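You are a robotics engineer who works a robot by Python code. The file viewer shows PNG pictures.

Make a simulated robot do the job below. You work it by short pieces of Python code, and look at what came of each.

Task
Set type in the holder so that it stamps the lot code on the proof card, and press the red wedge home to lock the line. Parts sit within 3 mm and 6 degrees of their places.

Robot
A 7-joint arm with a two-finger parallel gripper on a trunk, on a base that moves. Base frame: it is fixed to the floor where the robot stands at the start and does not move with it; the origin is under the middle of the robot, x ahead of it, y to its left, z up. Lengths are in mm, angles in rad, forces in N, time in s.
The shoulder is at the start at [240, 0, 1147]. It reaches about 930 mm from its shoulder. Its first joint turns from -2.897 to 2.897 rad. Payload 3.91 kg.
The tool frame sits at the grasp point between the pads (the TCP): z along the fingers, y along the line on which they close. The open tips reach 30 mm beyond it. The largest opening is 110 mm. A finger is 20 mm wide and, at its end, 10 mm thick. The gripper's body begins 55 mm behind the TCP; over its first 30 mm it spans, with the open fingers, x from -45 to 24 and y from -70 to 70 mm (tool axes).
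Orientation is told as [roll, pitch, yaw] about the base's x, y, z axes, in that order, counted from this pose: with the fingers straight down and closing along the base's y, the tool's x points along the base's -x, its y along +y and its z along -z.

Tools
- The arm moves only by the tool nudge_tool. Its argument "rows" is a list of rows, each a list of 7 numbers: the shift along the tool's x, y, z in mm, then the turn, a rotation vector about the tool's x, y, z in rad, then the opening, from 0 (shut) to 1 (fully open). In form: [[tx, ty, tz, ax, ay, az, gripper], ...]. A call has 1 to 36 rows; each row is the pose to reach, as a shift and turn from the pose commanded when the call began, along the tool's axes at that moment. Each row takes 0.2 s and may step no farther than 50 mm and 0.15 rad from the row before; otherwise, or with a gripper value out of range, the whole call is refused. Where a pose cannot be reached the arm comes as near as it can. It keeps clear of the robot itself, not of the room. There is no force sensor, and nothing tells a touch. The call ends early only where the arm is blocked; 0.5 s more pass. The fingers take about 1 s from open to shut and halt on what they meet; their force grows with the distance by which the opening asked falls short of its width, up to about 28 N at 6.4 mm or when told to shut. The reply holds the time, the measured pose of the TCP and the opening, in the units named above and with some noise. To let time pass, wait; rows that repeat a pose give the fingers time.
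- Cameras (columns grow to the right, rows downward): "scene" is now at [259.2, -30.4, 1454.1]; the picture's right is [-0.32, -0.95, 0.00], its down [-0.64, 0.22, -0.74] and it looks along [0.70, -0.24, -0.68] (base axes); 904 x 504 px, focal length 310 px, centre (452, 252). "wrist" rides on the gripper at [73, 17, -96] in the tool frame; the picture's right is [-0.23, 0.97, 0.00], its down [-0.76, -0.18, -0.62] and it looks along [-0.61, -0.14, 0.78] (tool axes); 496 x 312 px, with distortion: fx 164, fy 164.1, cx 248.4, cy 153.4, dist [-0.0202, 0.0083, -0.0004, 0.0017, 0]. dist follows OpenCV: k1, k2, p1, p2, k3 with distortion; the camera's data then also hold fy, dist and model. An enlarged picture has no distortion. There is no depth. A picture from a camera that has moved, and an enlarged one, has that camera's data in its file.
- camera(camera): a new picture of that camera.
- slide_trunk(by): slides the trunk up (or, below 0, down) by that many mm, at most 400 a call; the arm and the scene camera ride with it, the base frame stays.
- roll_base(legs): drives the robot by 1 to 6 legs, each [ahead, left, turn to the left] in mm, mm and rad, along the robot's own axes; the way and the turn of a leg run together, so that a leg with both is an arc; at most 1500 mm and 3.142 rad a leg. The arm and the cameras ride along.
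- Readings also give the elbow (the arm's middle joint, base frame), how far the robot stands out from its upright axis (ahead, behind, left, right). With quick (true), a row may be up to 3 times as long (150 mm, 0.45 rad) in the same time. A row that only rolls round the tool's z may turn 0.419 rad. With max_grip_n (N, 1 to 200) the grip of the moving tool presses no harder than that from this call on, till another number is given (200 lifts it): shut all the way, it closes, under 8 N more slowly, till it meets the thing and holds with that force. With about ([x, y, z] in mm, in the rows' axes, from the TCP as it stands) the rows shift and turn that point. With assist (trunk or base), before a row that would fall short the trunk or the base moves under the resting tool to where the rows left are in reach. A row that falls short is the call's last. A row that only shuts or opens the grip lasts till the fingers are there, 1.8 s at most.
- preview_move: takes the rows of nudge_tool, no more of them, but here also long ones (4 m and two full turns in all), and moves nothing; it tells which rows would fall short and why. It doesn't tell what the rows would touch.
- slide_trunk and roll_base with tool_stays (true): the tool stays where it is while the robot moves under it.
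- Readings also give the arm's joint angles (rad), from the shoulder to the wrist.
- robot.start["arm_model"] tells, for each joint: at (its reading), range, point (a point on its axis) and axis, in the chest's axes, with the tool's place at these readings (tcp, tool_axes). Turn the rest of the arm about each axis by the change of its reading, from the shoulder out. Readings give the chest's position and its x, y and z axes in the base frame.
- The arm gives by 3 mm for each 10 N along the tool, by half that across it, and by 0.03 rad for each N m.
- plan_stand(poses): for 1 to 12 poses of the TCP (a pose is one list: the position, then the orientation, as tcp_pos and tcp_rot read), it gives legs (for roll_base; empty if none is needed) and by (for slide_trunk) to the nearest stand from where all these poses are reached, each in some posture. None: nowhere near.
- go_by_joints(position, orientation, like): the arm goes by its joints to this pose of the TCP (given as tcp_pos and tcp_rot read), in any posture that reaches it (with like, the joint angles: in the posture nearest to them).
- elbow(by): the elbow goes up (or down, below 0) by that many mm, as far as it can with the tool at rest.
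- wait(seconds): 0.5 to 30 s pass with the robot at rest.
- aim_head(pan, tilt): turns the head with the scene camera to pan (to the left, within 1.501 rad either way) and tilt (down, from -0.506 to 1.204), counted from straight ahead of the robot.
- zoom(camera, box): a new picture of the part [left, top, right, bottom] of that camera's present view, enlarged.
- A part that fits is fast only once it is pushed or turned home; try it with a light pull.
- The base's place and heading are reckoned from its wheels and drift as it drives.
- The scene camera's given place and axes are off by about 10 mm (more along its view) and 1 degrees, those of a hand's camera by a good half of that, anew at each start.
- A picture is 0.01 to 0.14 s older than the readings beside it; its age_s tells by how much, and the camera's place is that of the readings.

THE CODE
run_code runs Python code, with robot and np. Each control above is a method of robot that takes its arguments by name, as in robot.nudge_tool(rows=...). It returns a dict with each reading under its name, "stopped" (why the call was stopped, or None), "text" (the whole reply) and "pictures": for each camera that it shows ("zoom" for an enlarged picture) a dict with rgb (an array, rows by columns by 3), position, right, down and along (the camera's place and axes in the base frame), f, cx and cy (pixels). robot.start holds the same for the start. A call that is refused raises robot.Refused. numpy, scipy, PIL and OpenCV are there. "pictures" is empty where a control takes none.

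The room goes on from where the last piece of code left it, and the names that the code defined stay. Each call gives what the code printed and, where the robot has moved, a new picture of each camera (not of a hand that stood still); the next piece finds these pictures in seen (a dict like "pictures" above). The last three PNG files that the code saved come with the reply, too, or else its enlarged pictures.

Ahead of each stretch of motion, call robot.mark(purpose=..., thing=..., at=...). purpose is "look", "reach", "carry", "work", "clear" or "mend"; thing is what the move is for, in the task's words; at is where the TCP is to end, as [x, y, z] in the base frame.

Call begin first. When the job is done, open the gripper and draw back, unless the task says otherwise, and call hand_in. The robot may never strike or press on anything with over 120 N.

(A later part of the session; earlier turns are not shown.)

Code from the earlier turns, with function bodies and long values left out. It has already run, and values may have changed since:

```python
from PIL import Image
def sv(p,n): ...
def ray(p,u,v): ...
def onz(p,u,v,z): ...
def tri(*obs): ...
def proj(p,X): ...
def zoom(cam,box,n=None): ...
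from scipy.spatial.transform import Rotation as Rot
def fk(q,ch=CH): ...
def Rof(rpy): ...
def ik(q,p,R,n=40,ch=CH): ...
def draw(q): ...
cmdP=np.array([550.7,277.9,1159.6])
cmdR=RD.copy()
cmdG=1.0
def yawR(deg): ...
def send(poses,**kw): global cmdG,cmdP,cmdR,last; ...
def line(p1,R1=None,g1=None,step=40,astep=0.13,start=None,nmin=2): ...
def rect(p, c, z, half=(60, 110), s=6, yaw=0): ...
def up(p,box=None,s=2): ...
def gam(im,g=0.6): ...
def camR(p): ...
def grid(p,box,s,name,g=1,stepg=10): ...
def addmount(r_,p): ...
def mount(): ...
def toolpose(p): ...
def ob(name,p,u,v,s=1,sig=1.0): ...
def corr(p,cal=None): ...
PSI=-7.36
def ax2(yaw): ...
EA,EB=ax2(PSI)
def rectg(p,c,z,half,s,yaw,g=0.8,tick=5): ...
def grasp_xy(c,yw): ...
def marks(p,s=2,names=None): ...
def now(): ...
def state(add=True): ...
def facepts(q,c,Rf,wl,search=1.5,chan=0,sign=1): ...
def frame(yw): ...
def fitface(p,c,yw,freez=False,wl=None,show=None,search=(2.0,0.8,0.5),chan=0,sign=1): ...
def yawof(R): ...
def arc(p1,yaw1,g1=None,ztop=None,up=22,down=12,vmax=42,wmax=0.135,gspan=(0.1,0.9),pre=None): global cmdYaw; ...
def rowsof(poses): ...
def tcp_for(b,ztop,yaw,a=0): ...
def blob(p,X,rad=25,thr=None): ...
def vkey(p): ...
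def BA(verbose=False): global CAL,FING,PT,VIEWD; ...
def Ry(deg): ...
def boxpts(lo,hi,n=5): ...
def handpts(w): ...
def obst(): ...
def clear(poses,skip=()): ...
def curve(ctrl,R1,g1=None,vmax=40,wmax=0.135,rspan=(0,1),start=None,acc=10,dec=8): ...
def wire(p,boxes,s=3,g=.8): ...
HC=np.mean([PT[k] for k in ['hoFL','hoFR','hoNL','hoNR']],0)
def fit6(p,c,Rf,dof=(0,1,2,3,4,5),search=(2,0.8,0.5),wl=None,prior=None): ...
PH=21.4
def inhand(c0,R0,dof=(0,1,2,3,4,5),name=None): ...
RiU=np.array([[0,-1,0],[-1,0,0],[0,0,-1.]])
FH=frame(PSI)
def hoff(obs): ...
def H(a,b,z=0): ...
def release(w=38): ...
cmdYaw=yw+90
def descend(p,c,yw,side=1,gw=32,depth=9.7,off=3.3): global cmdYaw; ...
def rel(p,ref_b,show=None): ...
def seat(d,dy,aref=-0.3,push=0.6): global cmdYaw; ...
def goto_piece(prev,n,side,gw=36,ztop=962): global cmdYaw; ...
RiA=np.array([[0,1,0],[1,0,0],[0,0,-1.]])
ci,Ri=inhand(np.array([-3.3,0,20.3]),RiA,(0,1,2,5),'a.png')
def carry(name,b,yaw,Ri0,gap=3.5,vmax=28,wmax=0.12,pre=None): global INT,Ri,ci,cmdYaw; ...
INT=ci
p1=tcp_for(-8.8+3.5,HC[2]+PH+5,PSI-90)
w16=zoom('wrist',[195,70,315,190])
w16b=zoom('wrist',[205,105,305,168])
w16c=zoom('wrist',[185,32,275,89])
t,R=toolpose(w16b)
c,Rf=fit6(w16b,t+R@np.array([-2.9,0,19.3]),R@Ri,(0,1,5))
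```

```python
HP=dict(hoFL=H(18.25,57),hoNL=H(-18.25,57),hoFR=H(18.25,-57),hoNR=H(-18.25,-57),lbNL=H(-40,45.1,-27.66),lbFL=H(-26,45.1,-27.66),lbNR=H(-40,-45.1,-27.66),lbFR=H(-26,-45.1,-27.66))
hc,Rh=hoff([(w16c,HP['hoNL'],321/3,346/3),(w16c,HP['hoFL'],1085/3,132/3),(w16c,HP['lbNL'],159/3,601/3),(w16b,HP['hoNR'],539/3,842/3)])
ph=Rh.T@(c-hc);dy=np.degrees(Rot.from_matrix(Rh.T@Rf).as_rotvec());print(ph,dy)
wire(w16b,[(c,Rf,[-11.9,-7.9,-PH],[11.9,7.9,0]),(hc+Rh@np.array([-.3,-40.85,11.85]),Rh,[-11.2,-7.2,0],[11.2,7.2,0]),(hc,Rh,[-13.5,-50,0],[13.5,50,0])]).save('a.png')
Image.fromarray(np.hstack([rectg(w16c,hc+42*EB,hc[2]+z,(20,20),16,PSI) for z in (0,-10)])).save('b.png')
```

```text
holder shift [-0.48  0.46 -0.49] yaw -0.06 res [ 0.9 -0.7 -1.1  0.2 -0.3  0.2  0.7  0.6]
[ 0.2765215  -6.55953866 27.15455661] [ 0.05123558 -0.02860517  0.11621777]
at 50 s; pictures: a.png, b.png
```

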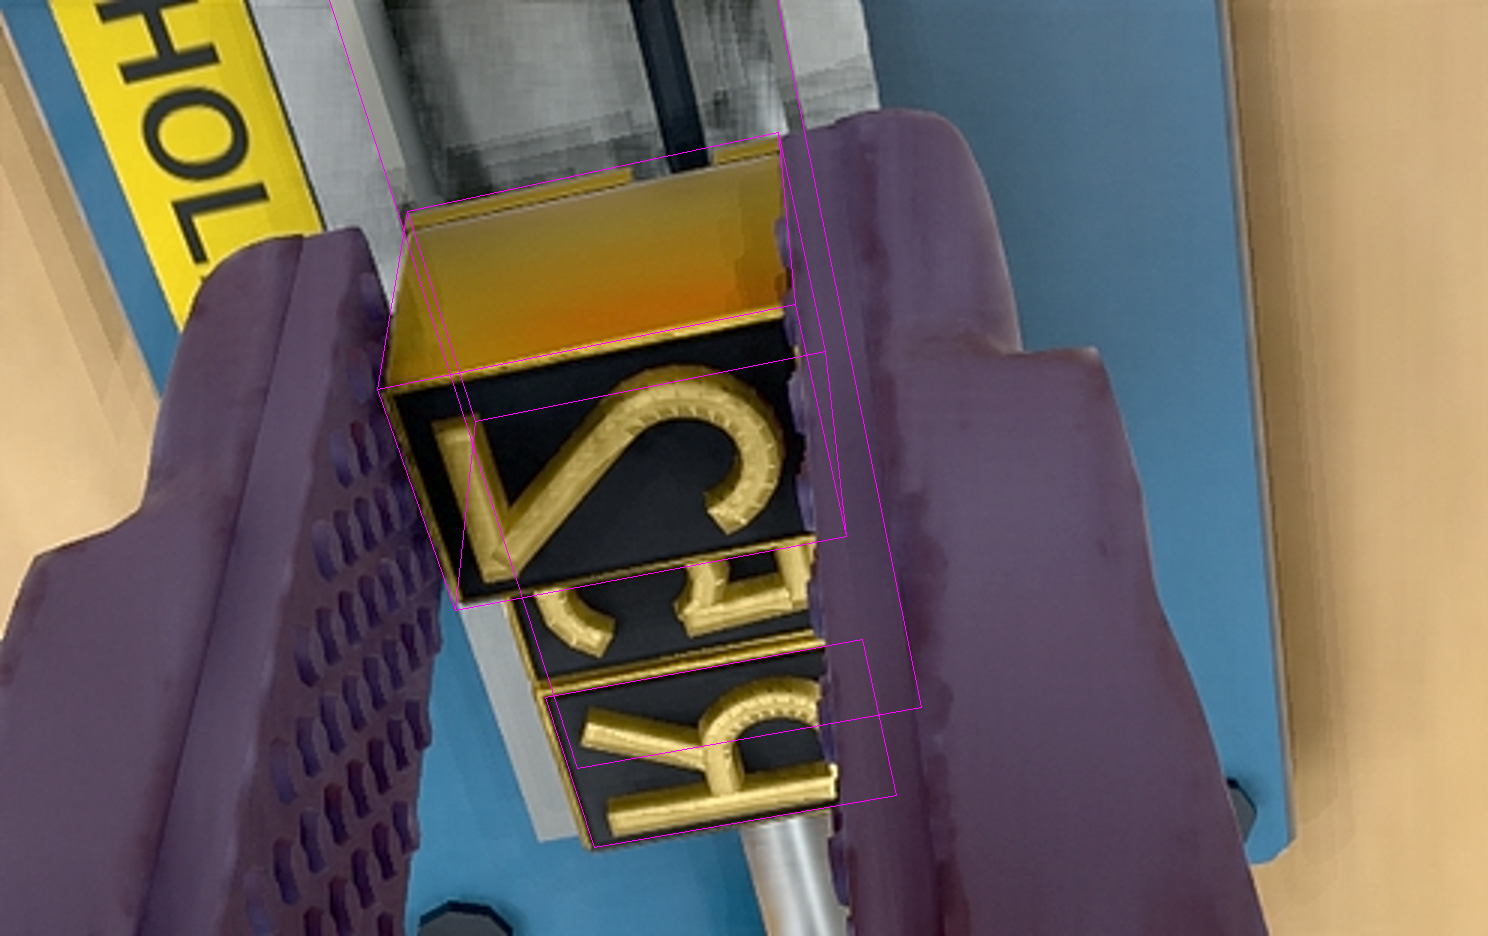

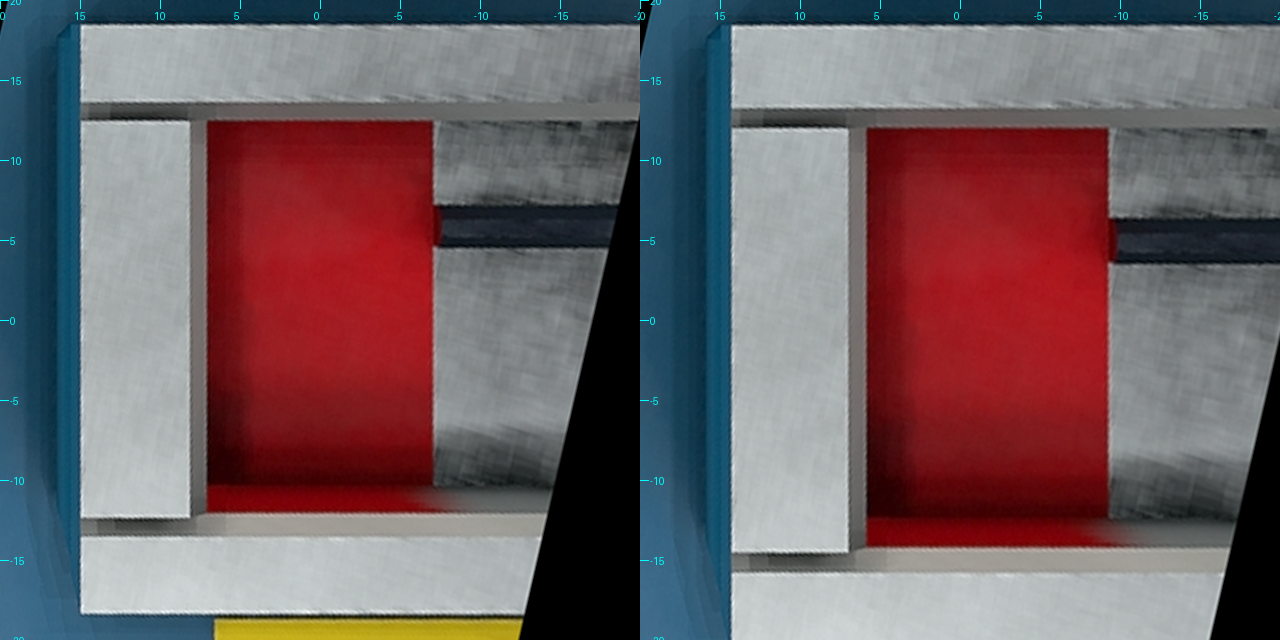

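```python
def seat2(da,gap,dz,dy,push=1.5):
    global cmdYaw
    P0_=cmdP.copy();cmdYaw-=dy*0.8;Rk=yawR(cmdYaw)
    b0=1.5-gap;n=int(np.ceil((dz-3)/4.5))
    pts=[(da,b0,-(dz-3)*k/n) for k in range(1,n+1)]+[(da,-gap,-(dz-1.0)),(da,-gap-push,-(dz-0.3)),(da,-gap-push,-(dz+0.5))]
    return send([(P0_+FH@np.array(x),Rk,0.0) for x in pts])
r=seat2(-0.35,2.15,15.25,0.1)
w17b=zoom('wrist',[205,105,305,168]);w17c=zoom('wrist',[185,32,275,89]);marks(w17b,3).save('a.png');marks(w17c,3).save('b.png')
```

```text
t 51.7 stopped None pos [783.6, -289.8, 931.3] err [ 0.3 -0.1  1.6] roterr deg [0.35 0.01 0.15] w 23.2 q [1.1, 1.785, -1.902, 1.299, 1.881, -1.316, 1.82] rows 6
at 52 s; pictures: scene, wrist, a.png, b.png
```

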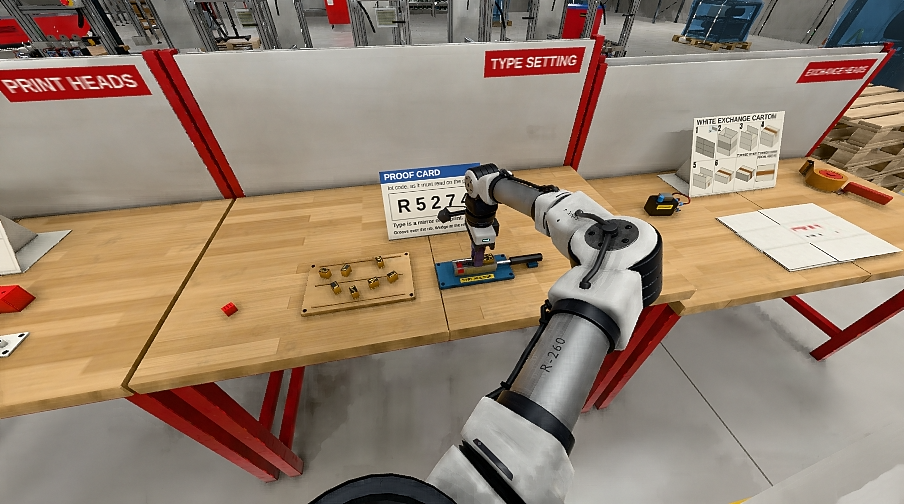

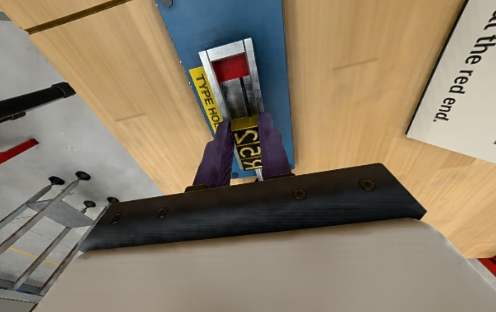

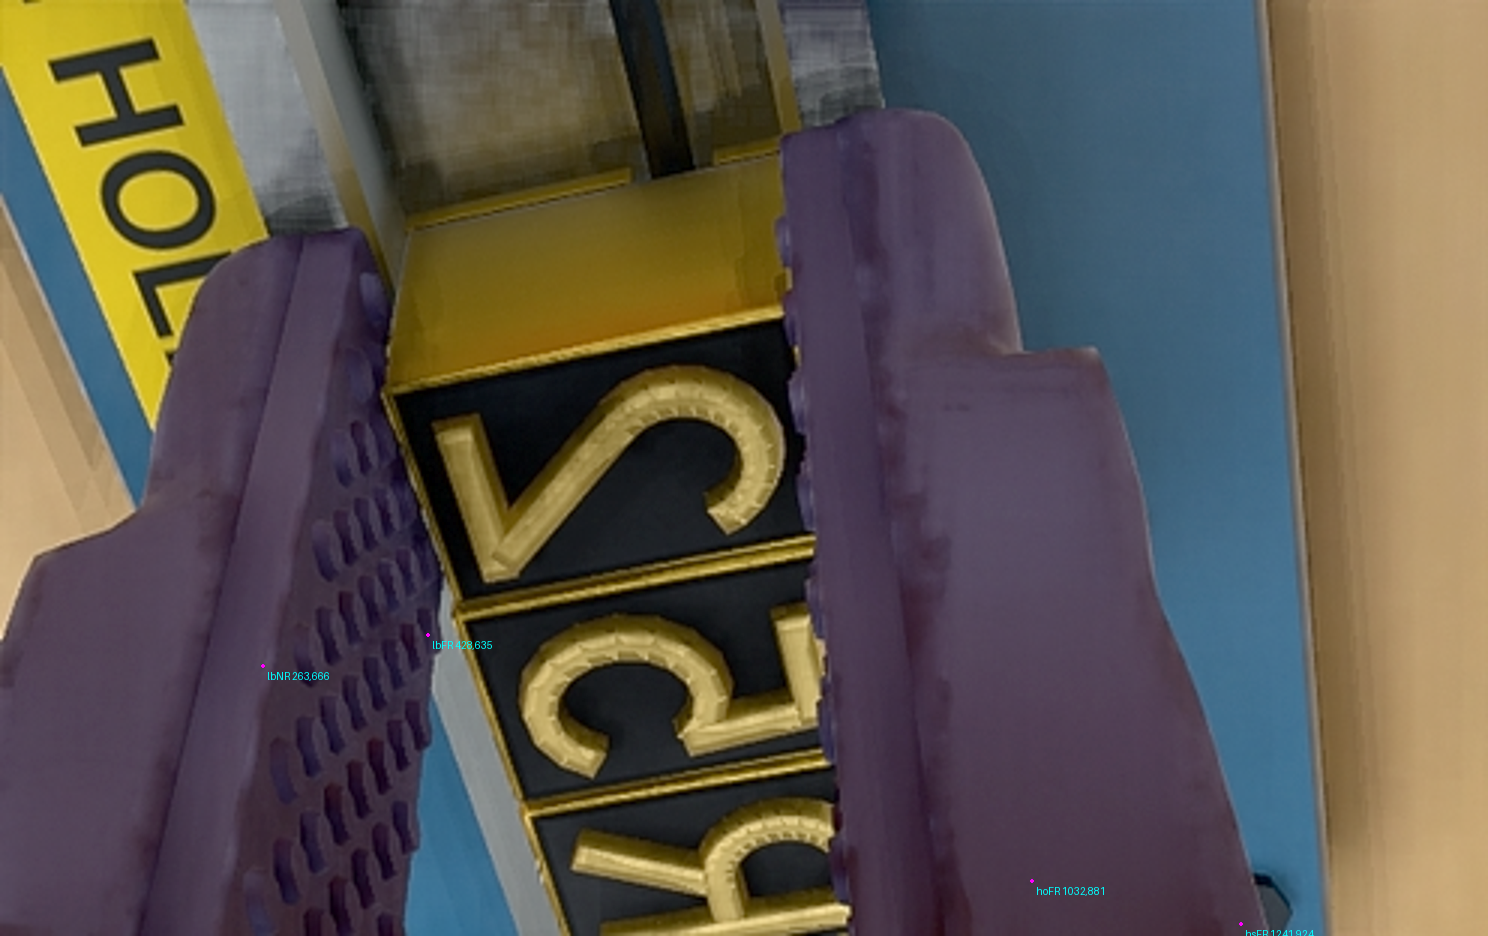

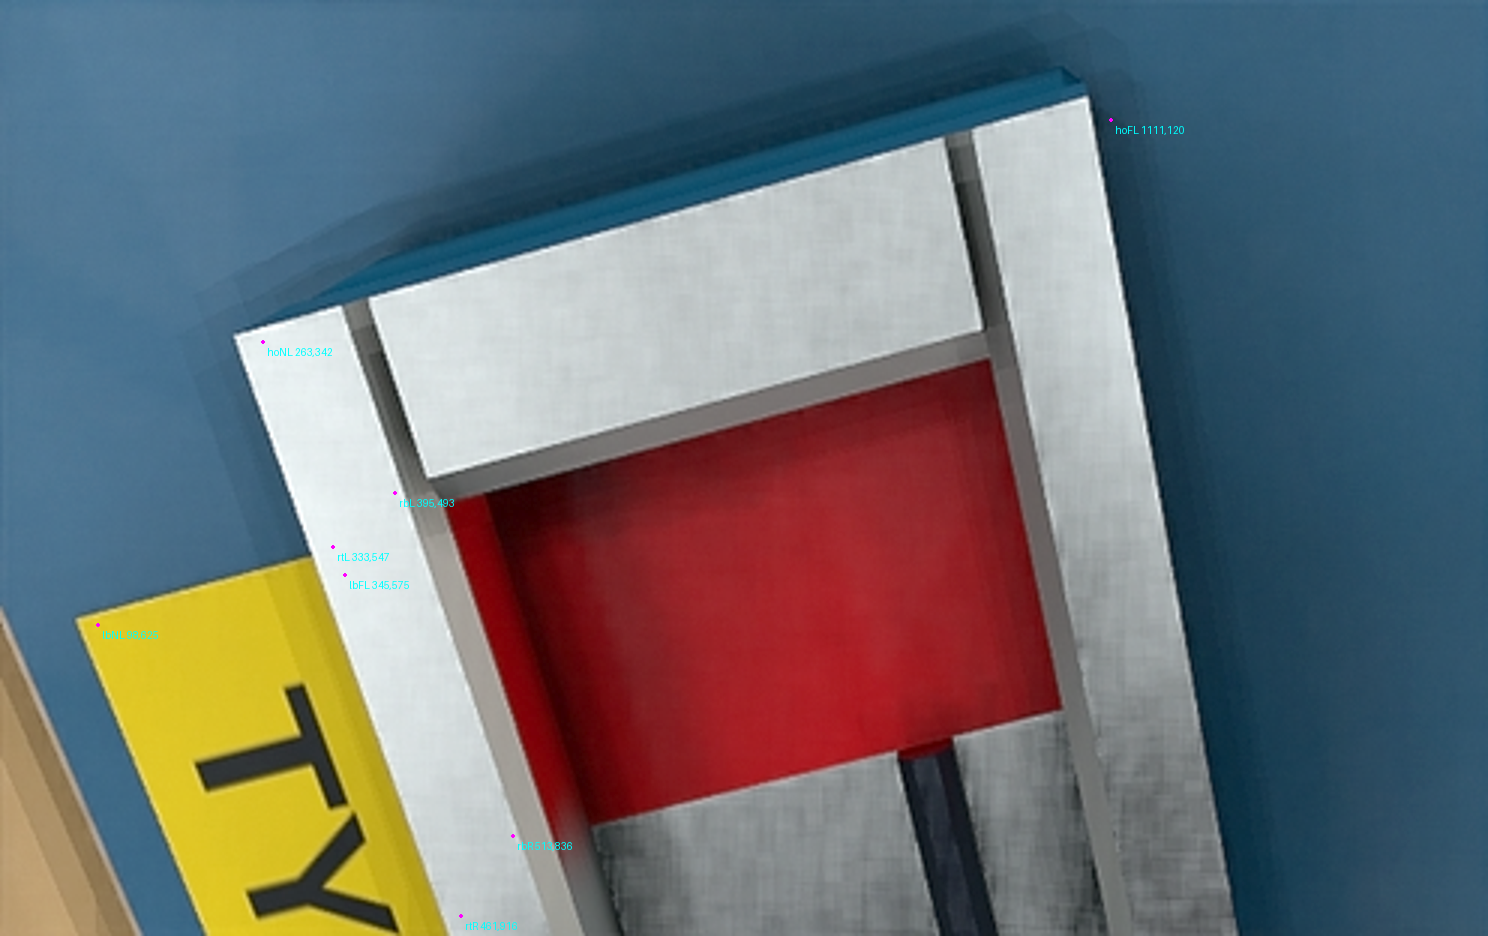

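```python
pr2,w18,c7,yw7=goto_piece('2','7',-1)
a,_=fit6(pr2,H(-0.3,-24.8,11.9),FH,(0,1,2,5),search=(2.5,1,.5));b,_=fit6(pr2,H(-0.3,-8.7,11.9),FH,(0,1,2,5),search=(2.5,1,.5));print(FH.T@(b-a))
```

```text
t 52.9 stopped None pos [783.8, -291.1, 929.4] err [ 0.5 -1.4 -0.3] roterr deg [-0.21  0.14  0.09] w 36.2 q [1.098, 1.787, -1.908, 1.299, 1.876, -1.316, 1.824] rows 1
13 {'fing-types': 10.9} every row is in reach
t 55.9 stopped None pos [793.0, 32.3, 937.1] err [-0.9  0.7  1.2] roterr deg [-0.29 -0.01 -0.14] w 36.2 q [0.689, 1.848, -1.874, 1.593, 1.85, -1.276, 2.154] rows 13
tool [792.6   33.81 936.61] err [-1.26  2.22  0.68] rot err deg [-0.29  0.07 -0.31]
face [793.87  29.91 893.84] yaw 14.42 size [14.45 22.4 ] inl [24, 24, 24, 24]
in tool [-3.89777386  0.42949489 42.79540664] -0.9653119141868309
fit6 [ 781.55 -307.89  911.72] inl [24, 24, 24, 24]
fit6 [ 784.08 -291.99  911.71] inl [24, 24, 24, 24]
[ 0.47120952 16.09461565 -0.01543126]
at 56 s; pictures: scene, wrist, a.png, b.png
```

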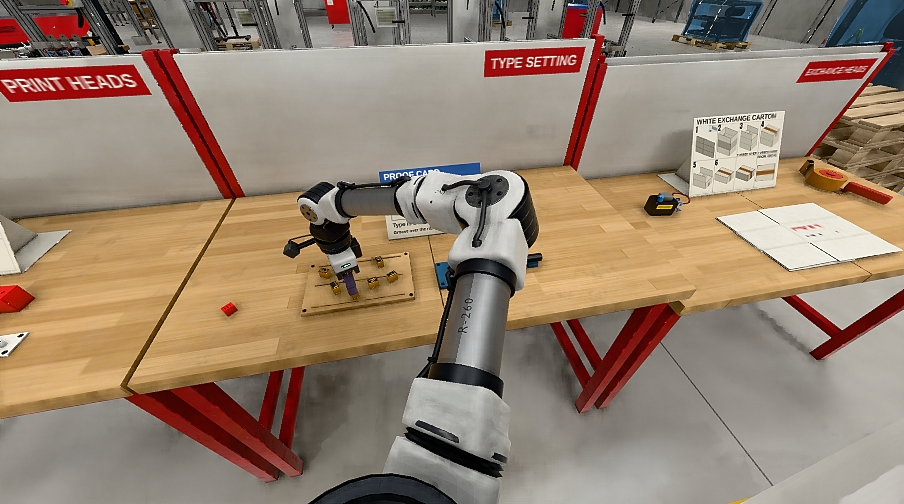

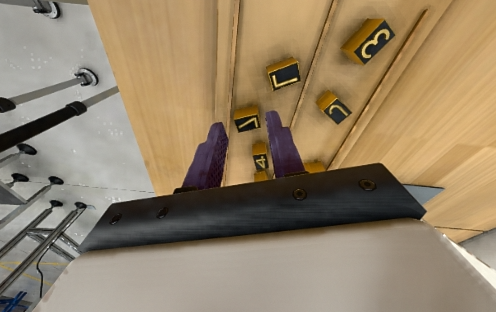

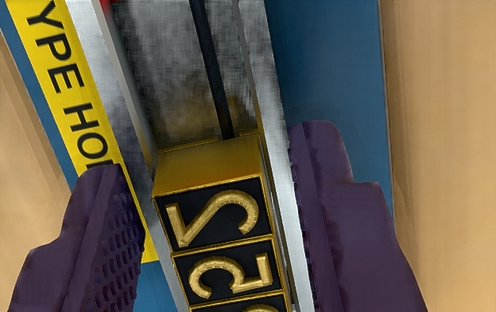

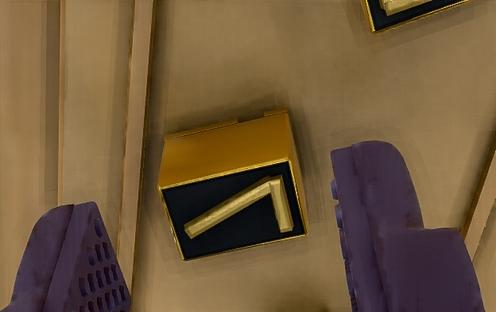

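```python
r=descend(w18,c7,yw7,side=-1,gw=36,depth=9.8,off=3.7)
ci,Ri=inhand(np.array([-3.3,0,20.3]),RiA,(0,1,2,5),'a.png')
ok=(-4.6<ci[0]<-2.6) and 19.0<ci[2]<21.0 and abs(ci[1])<1.2
print(ok);ci_open=ci.copy()
if ok:
    t,R=carry('7',7.4,PSI-90,RiA)
    w19b=zoom('wrist',[205,105,305,168]);w19c=zoom('wrist',[190,50,280,107]);marks(w19b,3).save('a.png');marks(w19c,3).save('b.png')
```

```text
t 56.9 stopped None pos [795.3, 31.5, 914.3] err [1.1 0.2 1.2] roterr deg [ 0.18 -0.01 -0.01] w 36.2 q [0.686, 1.805, -1.894, 1.581, 1.815, -1.251, 2.131] rows 3
fit6 [794.8   28.78 894.38] inl [24, 24, 24, 24]
  in tool [-2.01 -1.43 18.69] turn since [-0.  -0.   0.2]
False
at 57 s; pictures: scene, wrist, a.png
```

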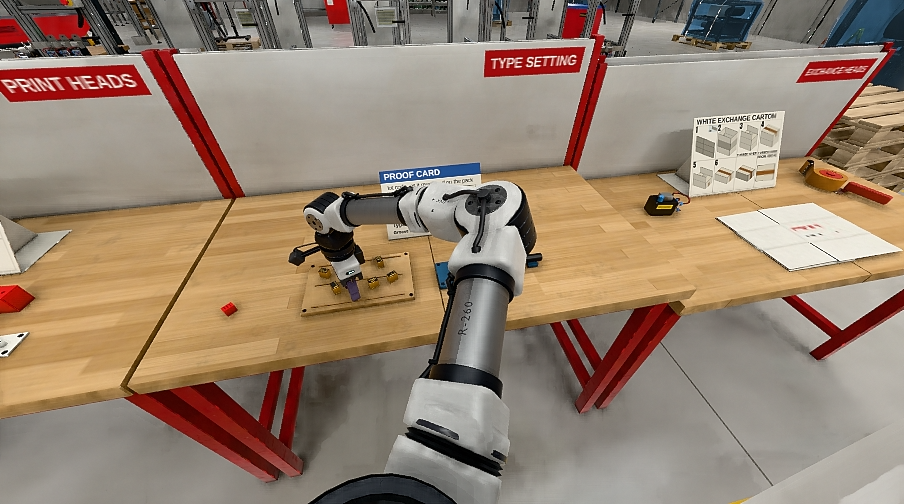

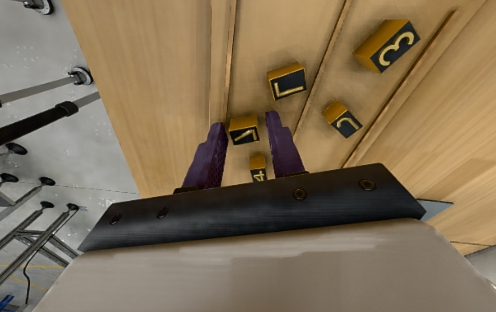

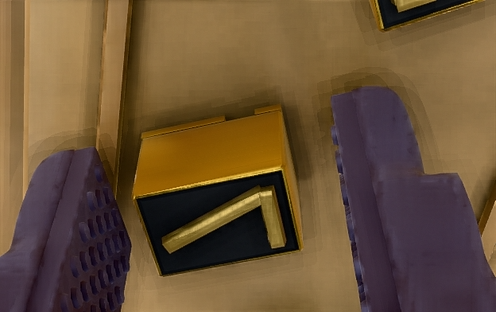

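```python
t,R=carry('7',7.4,PSI-90,RiA,pre=[1.5,-1.3,-1.4])
w19b=zoom('wrist',[205,105,305,168]);w19c=zoom('wrist',[190,50,280,107]);marks(w19b,3).save('a.png');marks(w19c,3).save('b.png')
```

```text
t 57.7 stopped None pos [793.2, 32.6, 914.9] err [0.6 0.2 0.4] roterr deg [ 0.06  0.01 -0.07] w 23.0 q [0.688, 1.808, -1.892, 1.588, 1.815, -1.253, 2.14] rows 2
fit6 [794.78  28.34 894.1 ] inl [6, 24, 24, 23]
  in tool [-3.04 -0.18 20.77] turn since [-0.  -0.   0.2]
15 [ 786.34223207 -269.83987228  947.33819713] every row is in reach
t 61.2 stopped None pos [785.2, -269.5, 947.2] err [-1.1  0.3 -0.1] roterr deg [0.   0.   0.07] w 22.9 q [1.086, 1.827, -1.897, 1.337, 1.906, -1.325, 1.864] rows 15
tool [ 785.54 -269.28  947.53] err [-0.8   0.56  0.19] rot err deg [-0.02 -0.04  0.17]
at 61 s; pictures: scene, wrist, a.png, b.png
```

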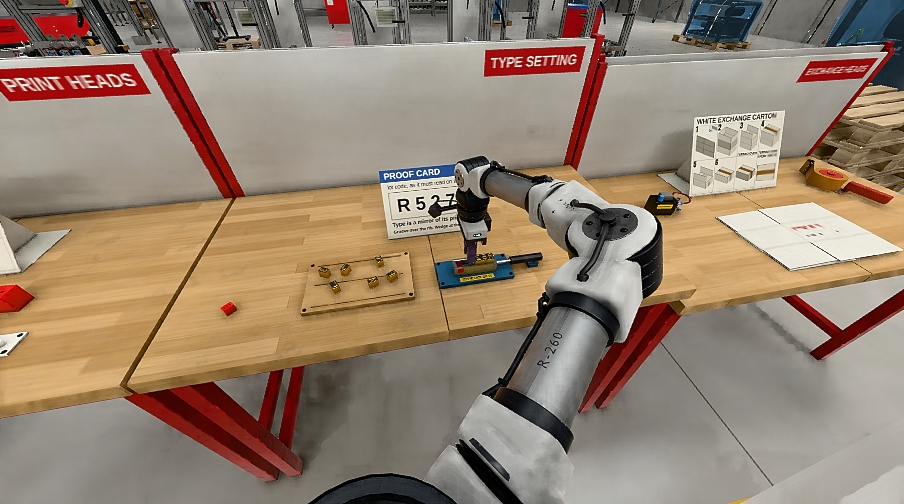

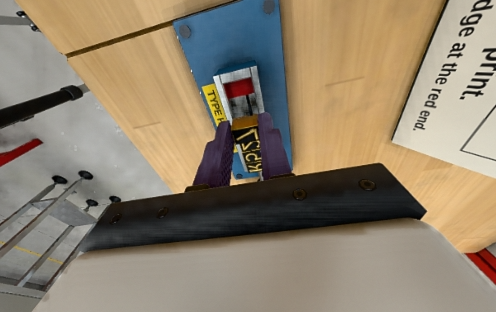

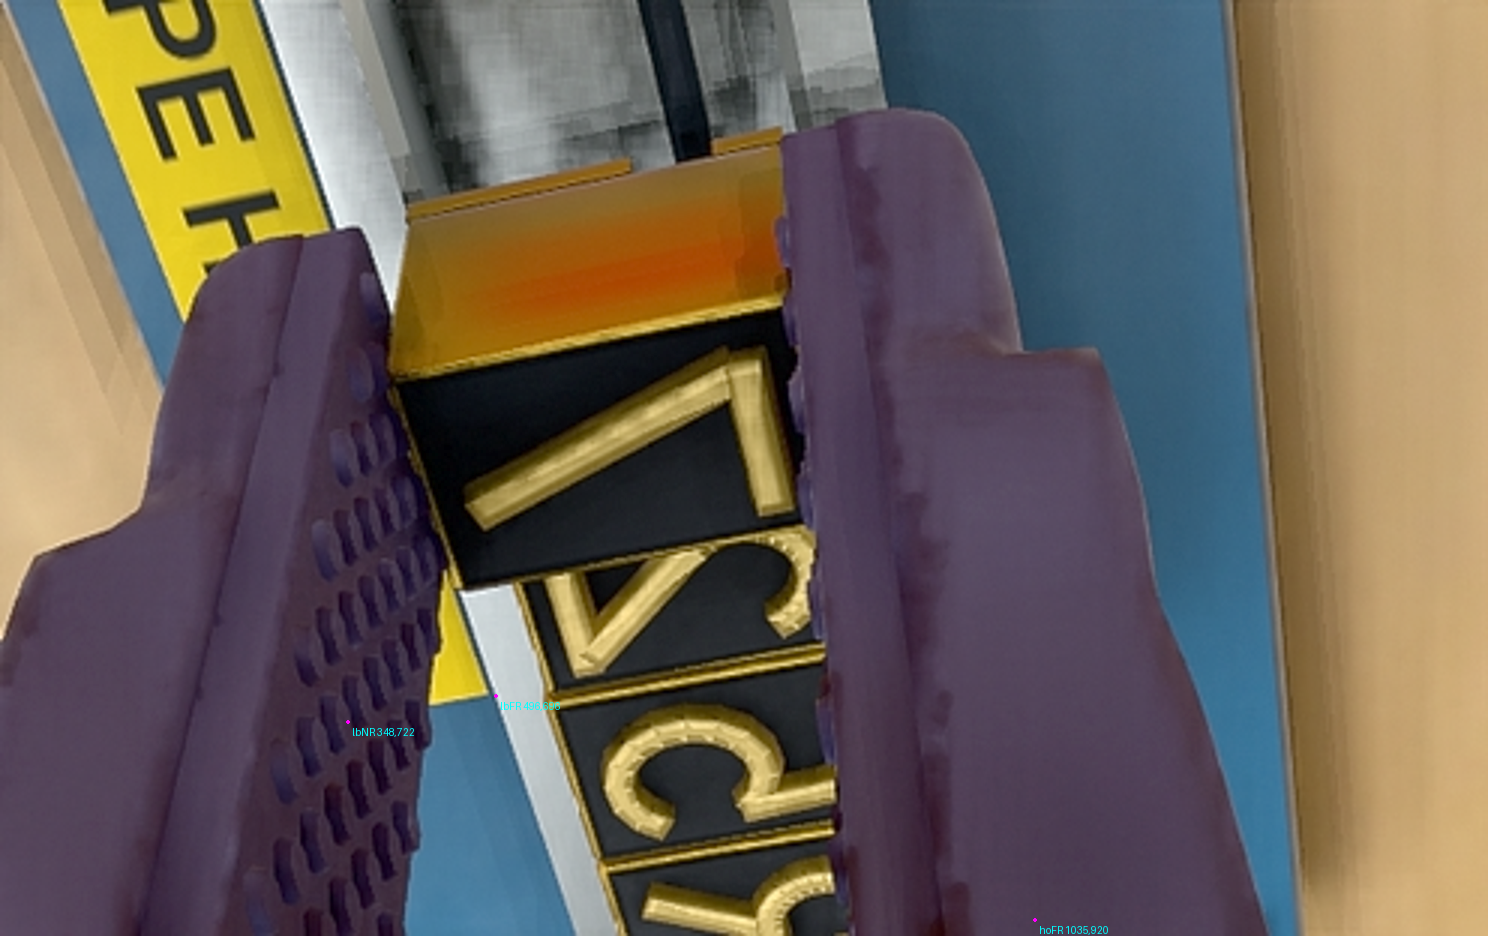

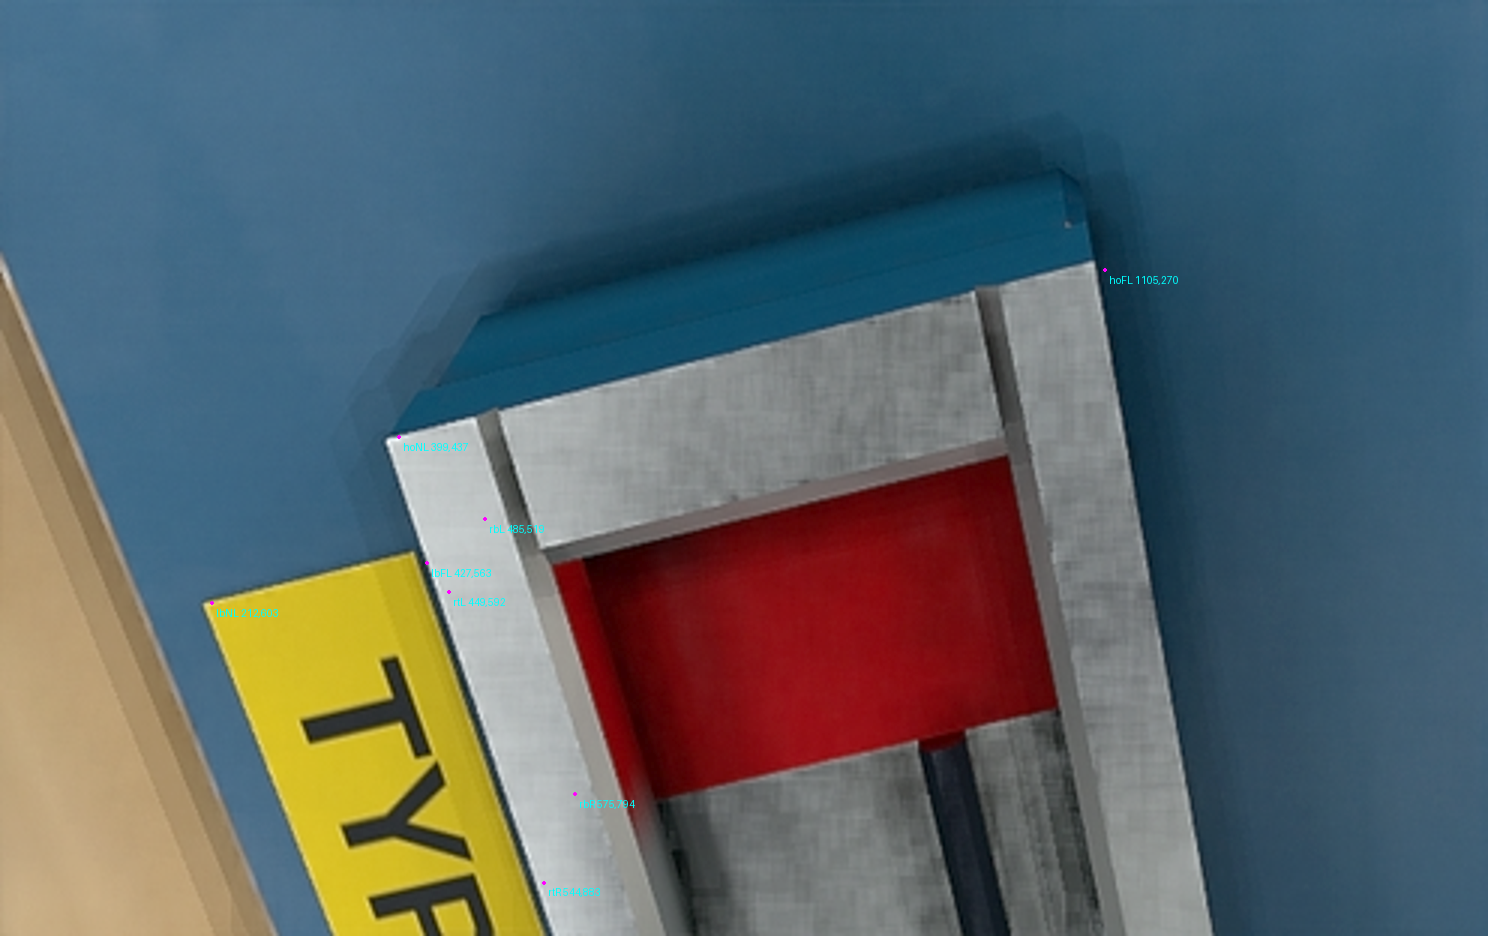

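```python
hc,Rh=hoff([(w19c,HP['hoNL'],386/3,439/3),(w19c,HP['hoFL'],1094/3,262/3),(w19c,HP['lbNL'],203/3,604/3),(w19c,HP['lbFL'],414/3,552/3)])
t,R=toolpose(w19b)
c,Rf=fit6(w19b,t+R@ci,R@Ri,(0,1,5));print(R.T@(c-t))
ph=Rh.T@(c-hc);dy=np.degrees(Rot.from_matrix(Rh.T@Rf).as_rotvec());print(ph,dy)
assert abs(ph[0])<1.5 and 8.4<ph[1]<13
r=seat2(-0.1-ph[0],ph[1]-7.4,ph[2]-11.9,dy[2])
w20b=zoom('wrist',[205,105,305,168]);marks(w20b,3).save('a.png')
```

```text
holder shift [-0.4   0.47  0.76] yaw -0.02 res [ 0.6 -0.2 -0.4 -0.3 -0.1  0.2 -0.2  0.4]
fit6 [ 785.04 -272.28  926.76] inl [3, 24, 24, 19]
[-3.03608706 -0.13337294 20.76647184]
[-0.34806788 10.93939279 25.83166552] [-0.01404343 -0.03896288  0.07191977]
t 62.5 stopped None pos [786.3, -274.1, 933.4] err [0.4 0.8 0.5] roterr deg [0.07 0.11 0.13] w 22.9 q [1.084, 1.801, -1.906, 1.323, 1.89, -1.316, 1.854] rows 6
at 63 s; pictures: scene, wrist, a.png
```

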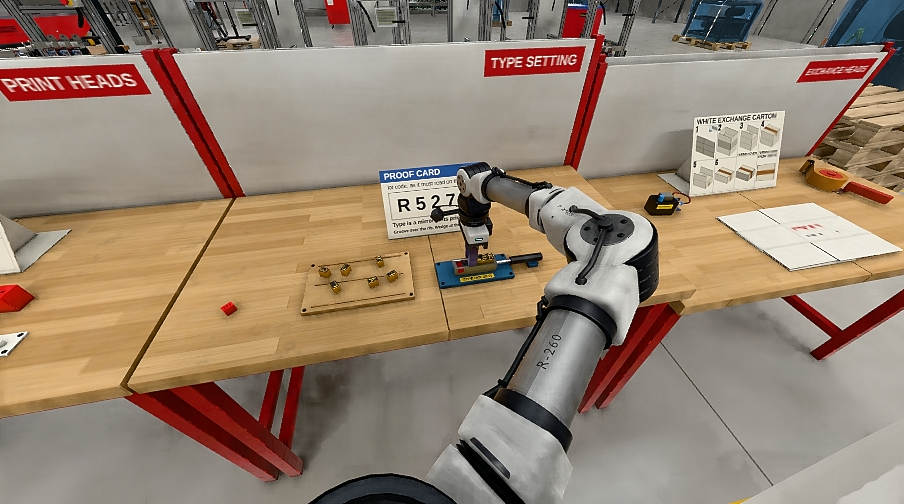

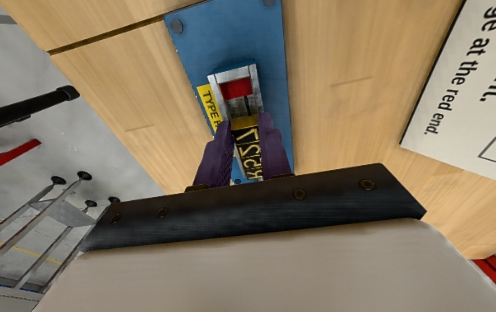

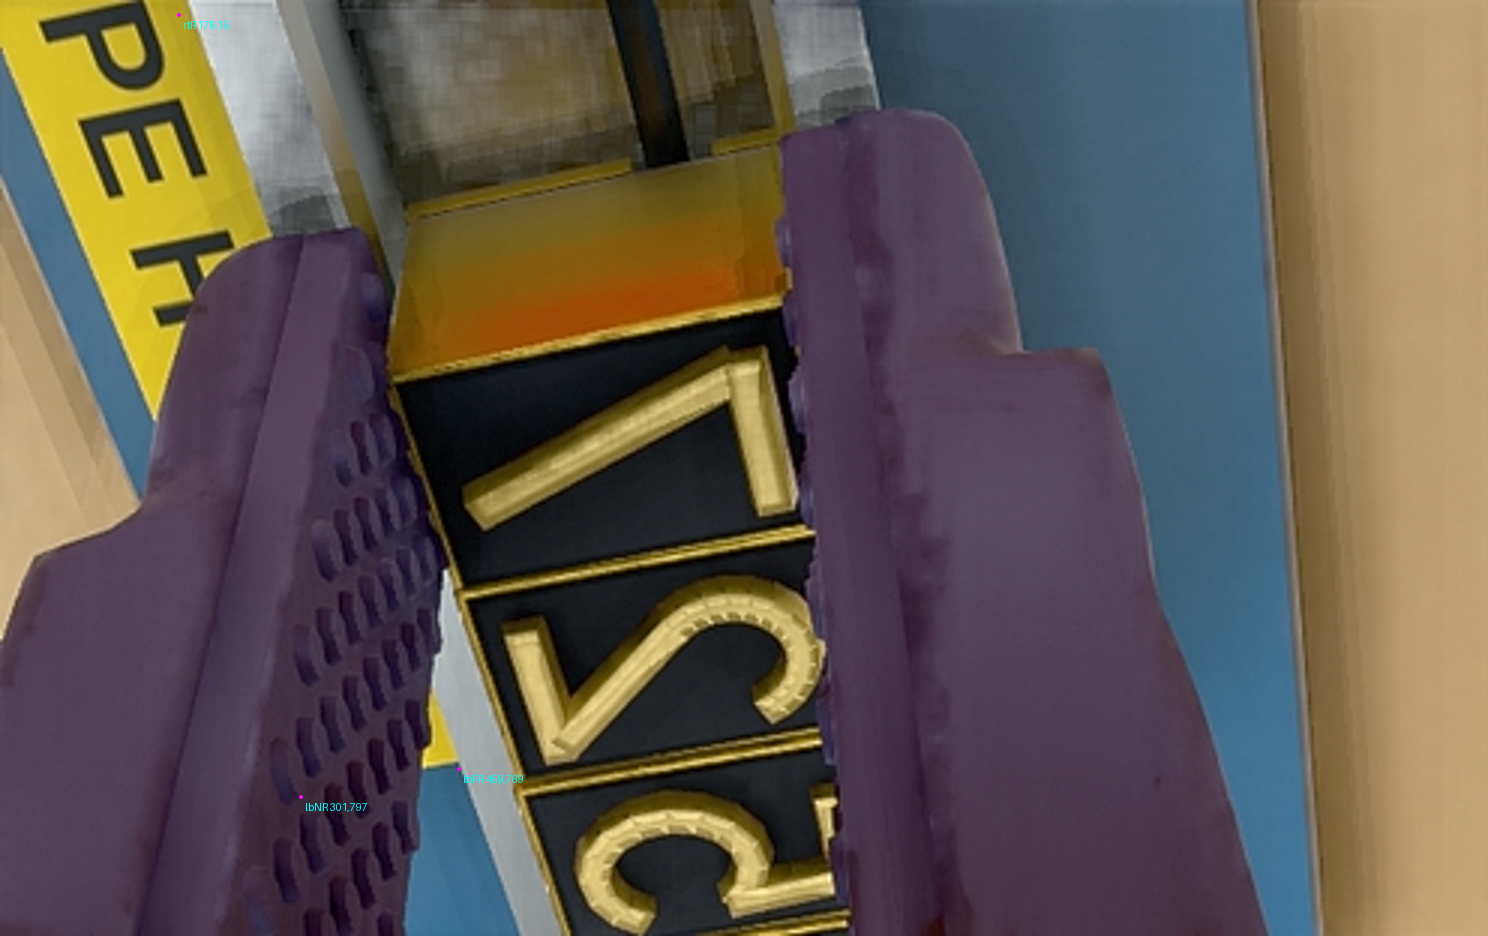

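```python
pr7,w21,c4,yw4=goto_piece('7','4',1,gw=34)
a,_=fit6(pr7,H(-0.3,-8.7,11.9),FH,(0,1,2,5),search=(2.5,1,.5));b,_=fit6(pr7,H(-0.3,7.4,11.9),FH,(0,1,2,5),search=(2.5,1,.5));print(FH.T@(b-a))
```

```text
t 63.4 stopped None pos [786.5, -276.1, 932.2] err [ 0.6 -1.2 -0.7] roterr deg [ 0.17 -0.02 -0.27] w 34.0 q [1.084, 1.799, -1.908, 1.316, 1.89, -1.314, 1.857] rows 1
18 {'fing-types': 10.9} every row is in reach
t 67.5 stopped None pos [813.7, -20.9, 935.9] err [ 0.4 -1.  -0. ] roterr deg [-0.26 -0.17 -0.1 ] w 34.0 q [0.768, 1.742, -1.777, 1.508, 1.754, -1.381, 0.494] rows 18
tool [812.57 -20.35 935.89] err [-0.78 -0.45 -0.05] rot err deg [-0.31 -0.12 -0.16]
face [808.89 -20.25 895.12] yaw -77.47 size [14.45 22.4 ] inl [24, 24, 24, 24]
in tool [ 3.62070507  1.08879179 40.75580433] -0.5517685212374914
fit6 [ 782.78 -292.49  912.71] inl [24, 24, 24, 24]
fit6 [ 785.11 -276.48  912.69] inl [24, 24, 24, 24]
[ 0.26435283 16.17147455 -0.01230271]
at 67 s; pictures: scene, wrist, a.png, b.png
```

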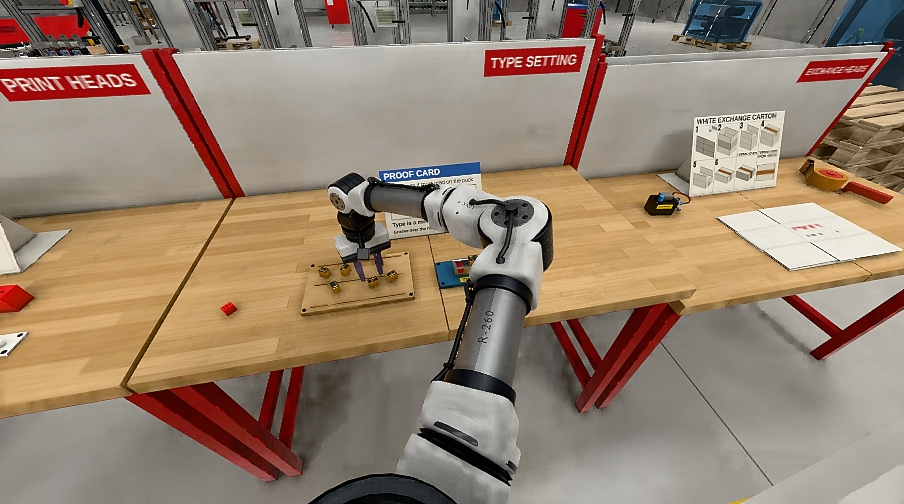

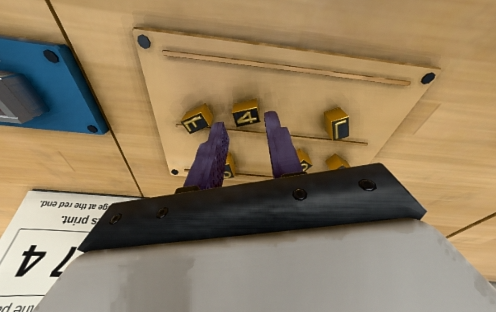

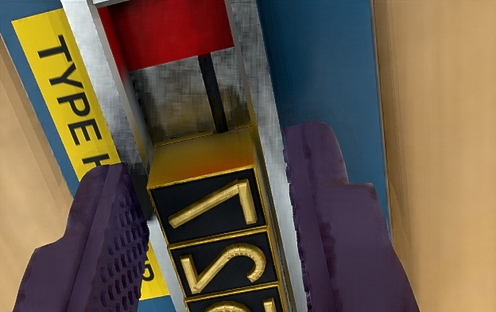

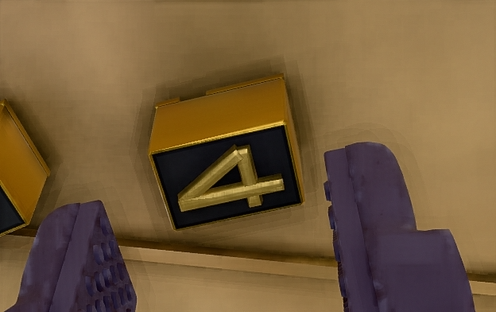

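```python
r=descend(w21,c4,yw4,side=1,gw=34,depth=9.6,off=3.5)
ci,Ri=inhand(np.array([3.3,0,20.3]),RiU,(0,1,2,5),'c.png')
e=ci-np.array([3.5,0,20.2]);print(e)
assert np.abs(e).max()<2.5
t,R=carry('4',23.6,PSI+90,RiU,pre=(list(e) if np.abs(e).max()>0.9 else None))
w22=zoom('wrist',[205,80,305,143]);d,dy=rel(w22,7.5,'a.png')
```

```text
t 68.6 stopped None pos [814.4, -20.3, 915.6] err [ 1.3 -1.3  0.3] roterr deg [-0.1  -0.08 -0.31] w 34.0 q [0.763, 1.709, -1.794, 1.503, 1.724, -1.36, 0.49] rows 3
fit6 [810.34 -21.02 893.84] inl [24, 24, 24, 24]
  in tool [ 4.38  0.36 20.42] turn since [0. 0. 0.]
[0.88339647 0.36230605 0.22104791]
t 69.3 stopped None pos [814.3, -20.4, 915.7] err [ 1.2 -1.4  0.4] roterr deg [-0.1  -0.08 -0.31] w 23.1 q [0.763, 1.71, -1.794, 1.503, 1.723, -1.36, 0.49] rows 1
fit6 [810.5  -21.48 893.84] inl [24, 13, 24, 24]
  in tool [ 4.23 -0.01 20.54] turn since [0.  0.  0.2]
15 [ 788.38658664 -252.57089615  947.1105477 ] every row is in reach
t 72.7 stopped None pos [788.6, -252.8, 948.0] err [ 0.2 -0.2  0.9] roterr deg [ 0.03  0.23 -0.13] w 23.0 q [1.103, 1.686, -1.707, 1.358, 1.716, -1.466, -1.199] rows 15
tool [ 788.26 -251.56  946.5 ] err [-0.13  1.01 -0.61] rot err deg [ 0.19  0.28 -0.11]
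fit6 [ 785.14 -275.98  911.7 ] inl [24, 24, 24, 24]
fit6 [ 787.7  -255.34  925.39] inl [24, 17, 15, 24]
ref [-0.23  7.7  11.53] yaw 0.04 | held - ref [-0.11 20.79 13.7 ] yaw -0.26 in tool [ 3.88 -0.05 21.1 ]
at 73 s; pictures: scene, wrist, c.png, a.png
```

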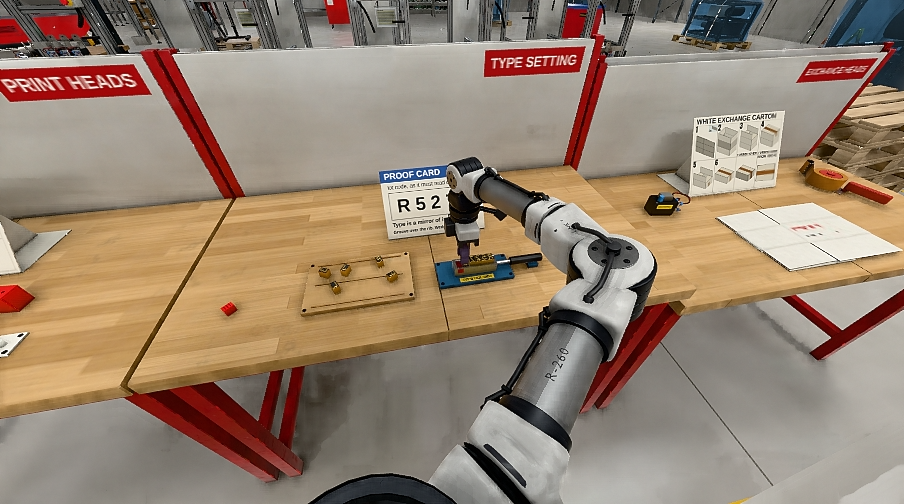

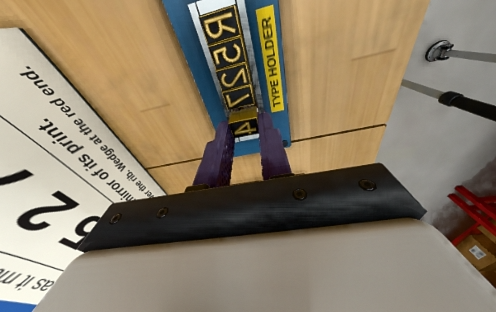

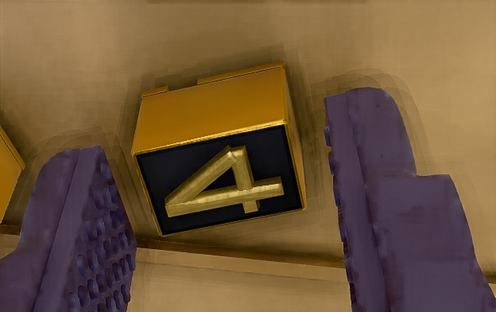

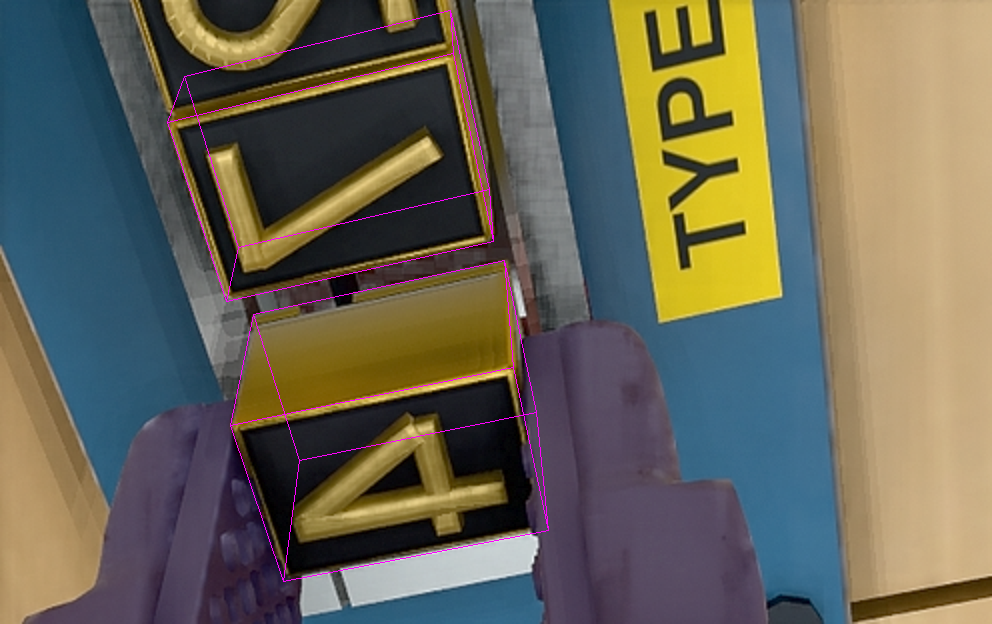

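```python
r=seat2(-0.1,4.55,14.1,dy,push=2.0)
w23=zoom('wrist',[205,80,305,143]);d,dy=rel(w23,7.4,'a.png')
w23b=zoom('wrist',[170,0,300,140],'b.png')
```

```text
t 74.2 stopped None pos [788.1, -257.4, 934.0] err [0.7 1.7 1.5] roterr deg [0.5  0.29 0.23] w 23.0 q [1.107, 1.662, -1.712, 1.347, 1.7, -1.456, -1.222] rows 6
fit6 [ 785.57 -276.93  912.86] inl [24, 24, 24, 24]
fit6 [ 787.27 -260.86  913.79] inl [24, 17, 24, 24]
ref [ 0.32  6.82 12.69] yaw 0.13 | held - ref [-0.37 16.15  0.92] yaw 0.26 in tool [ 3.9  -0.04 21.04]
at 74 s; pictures: scene, wrist, a.png, b.png
```

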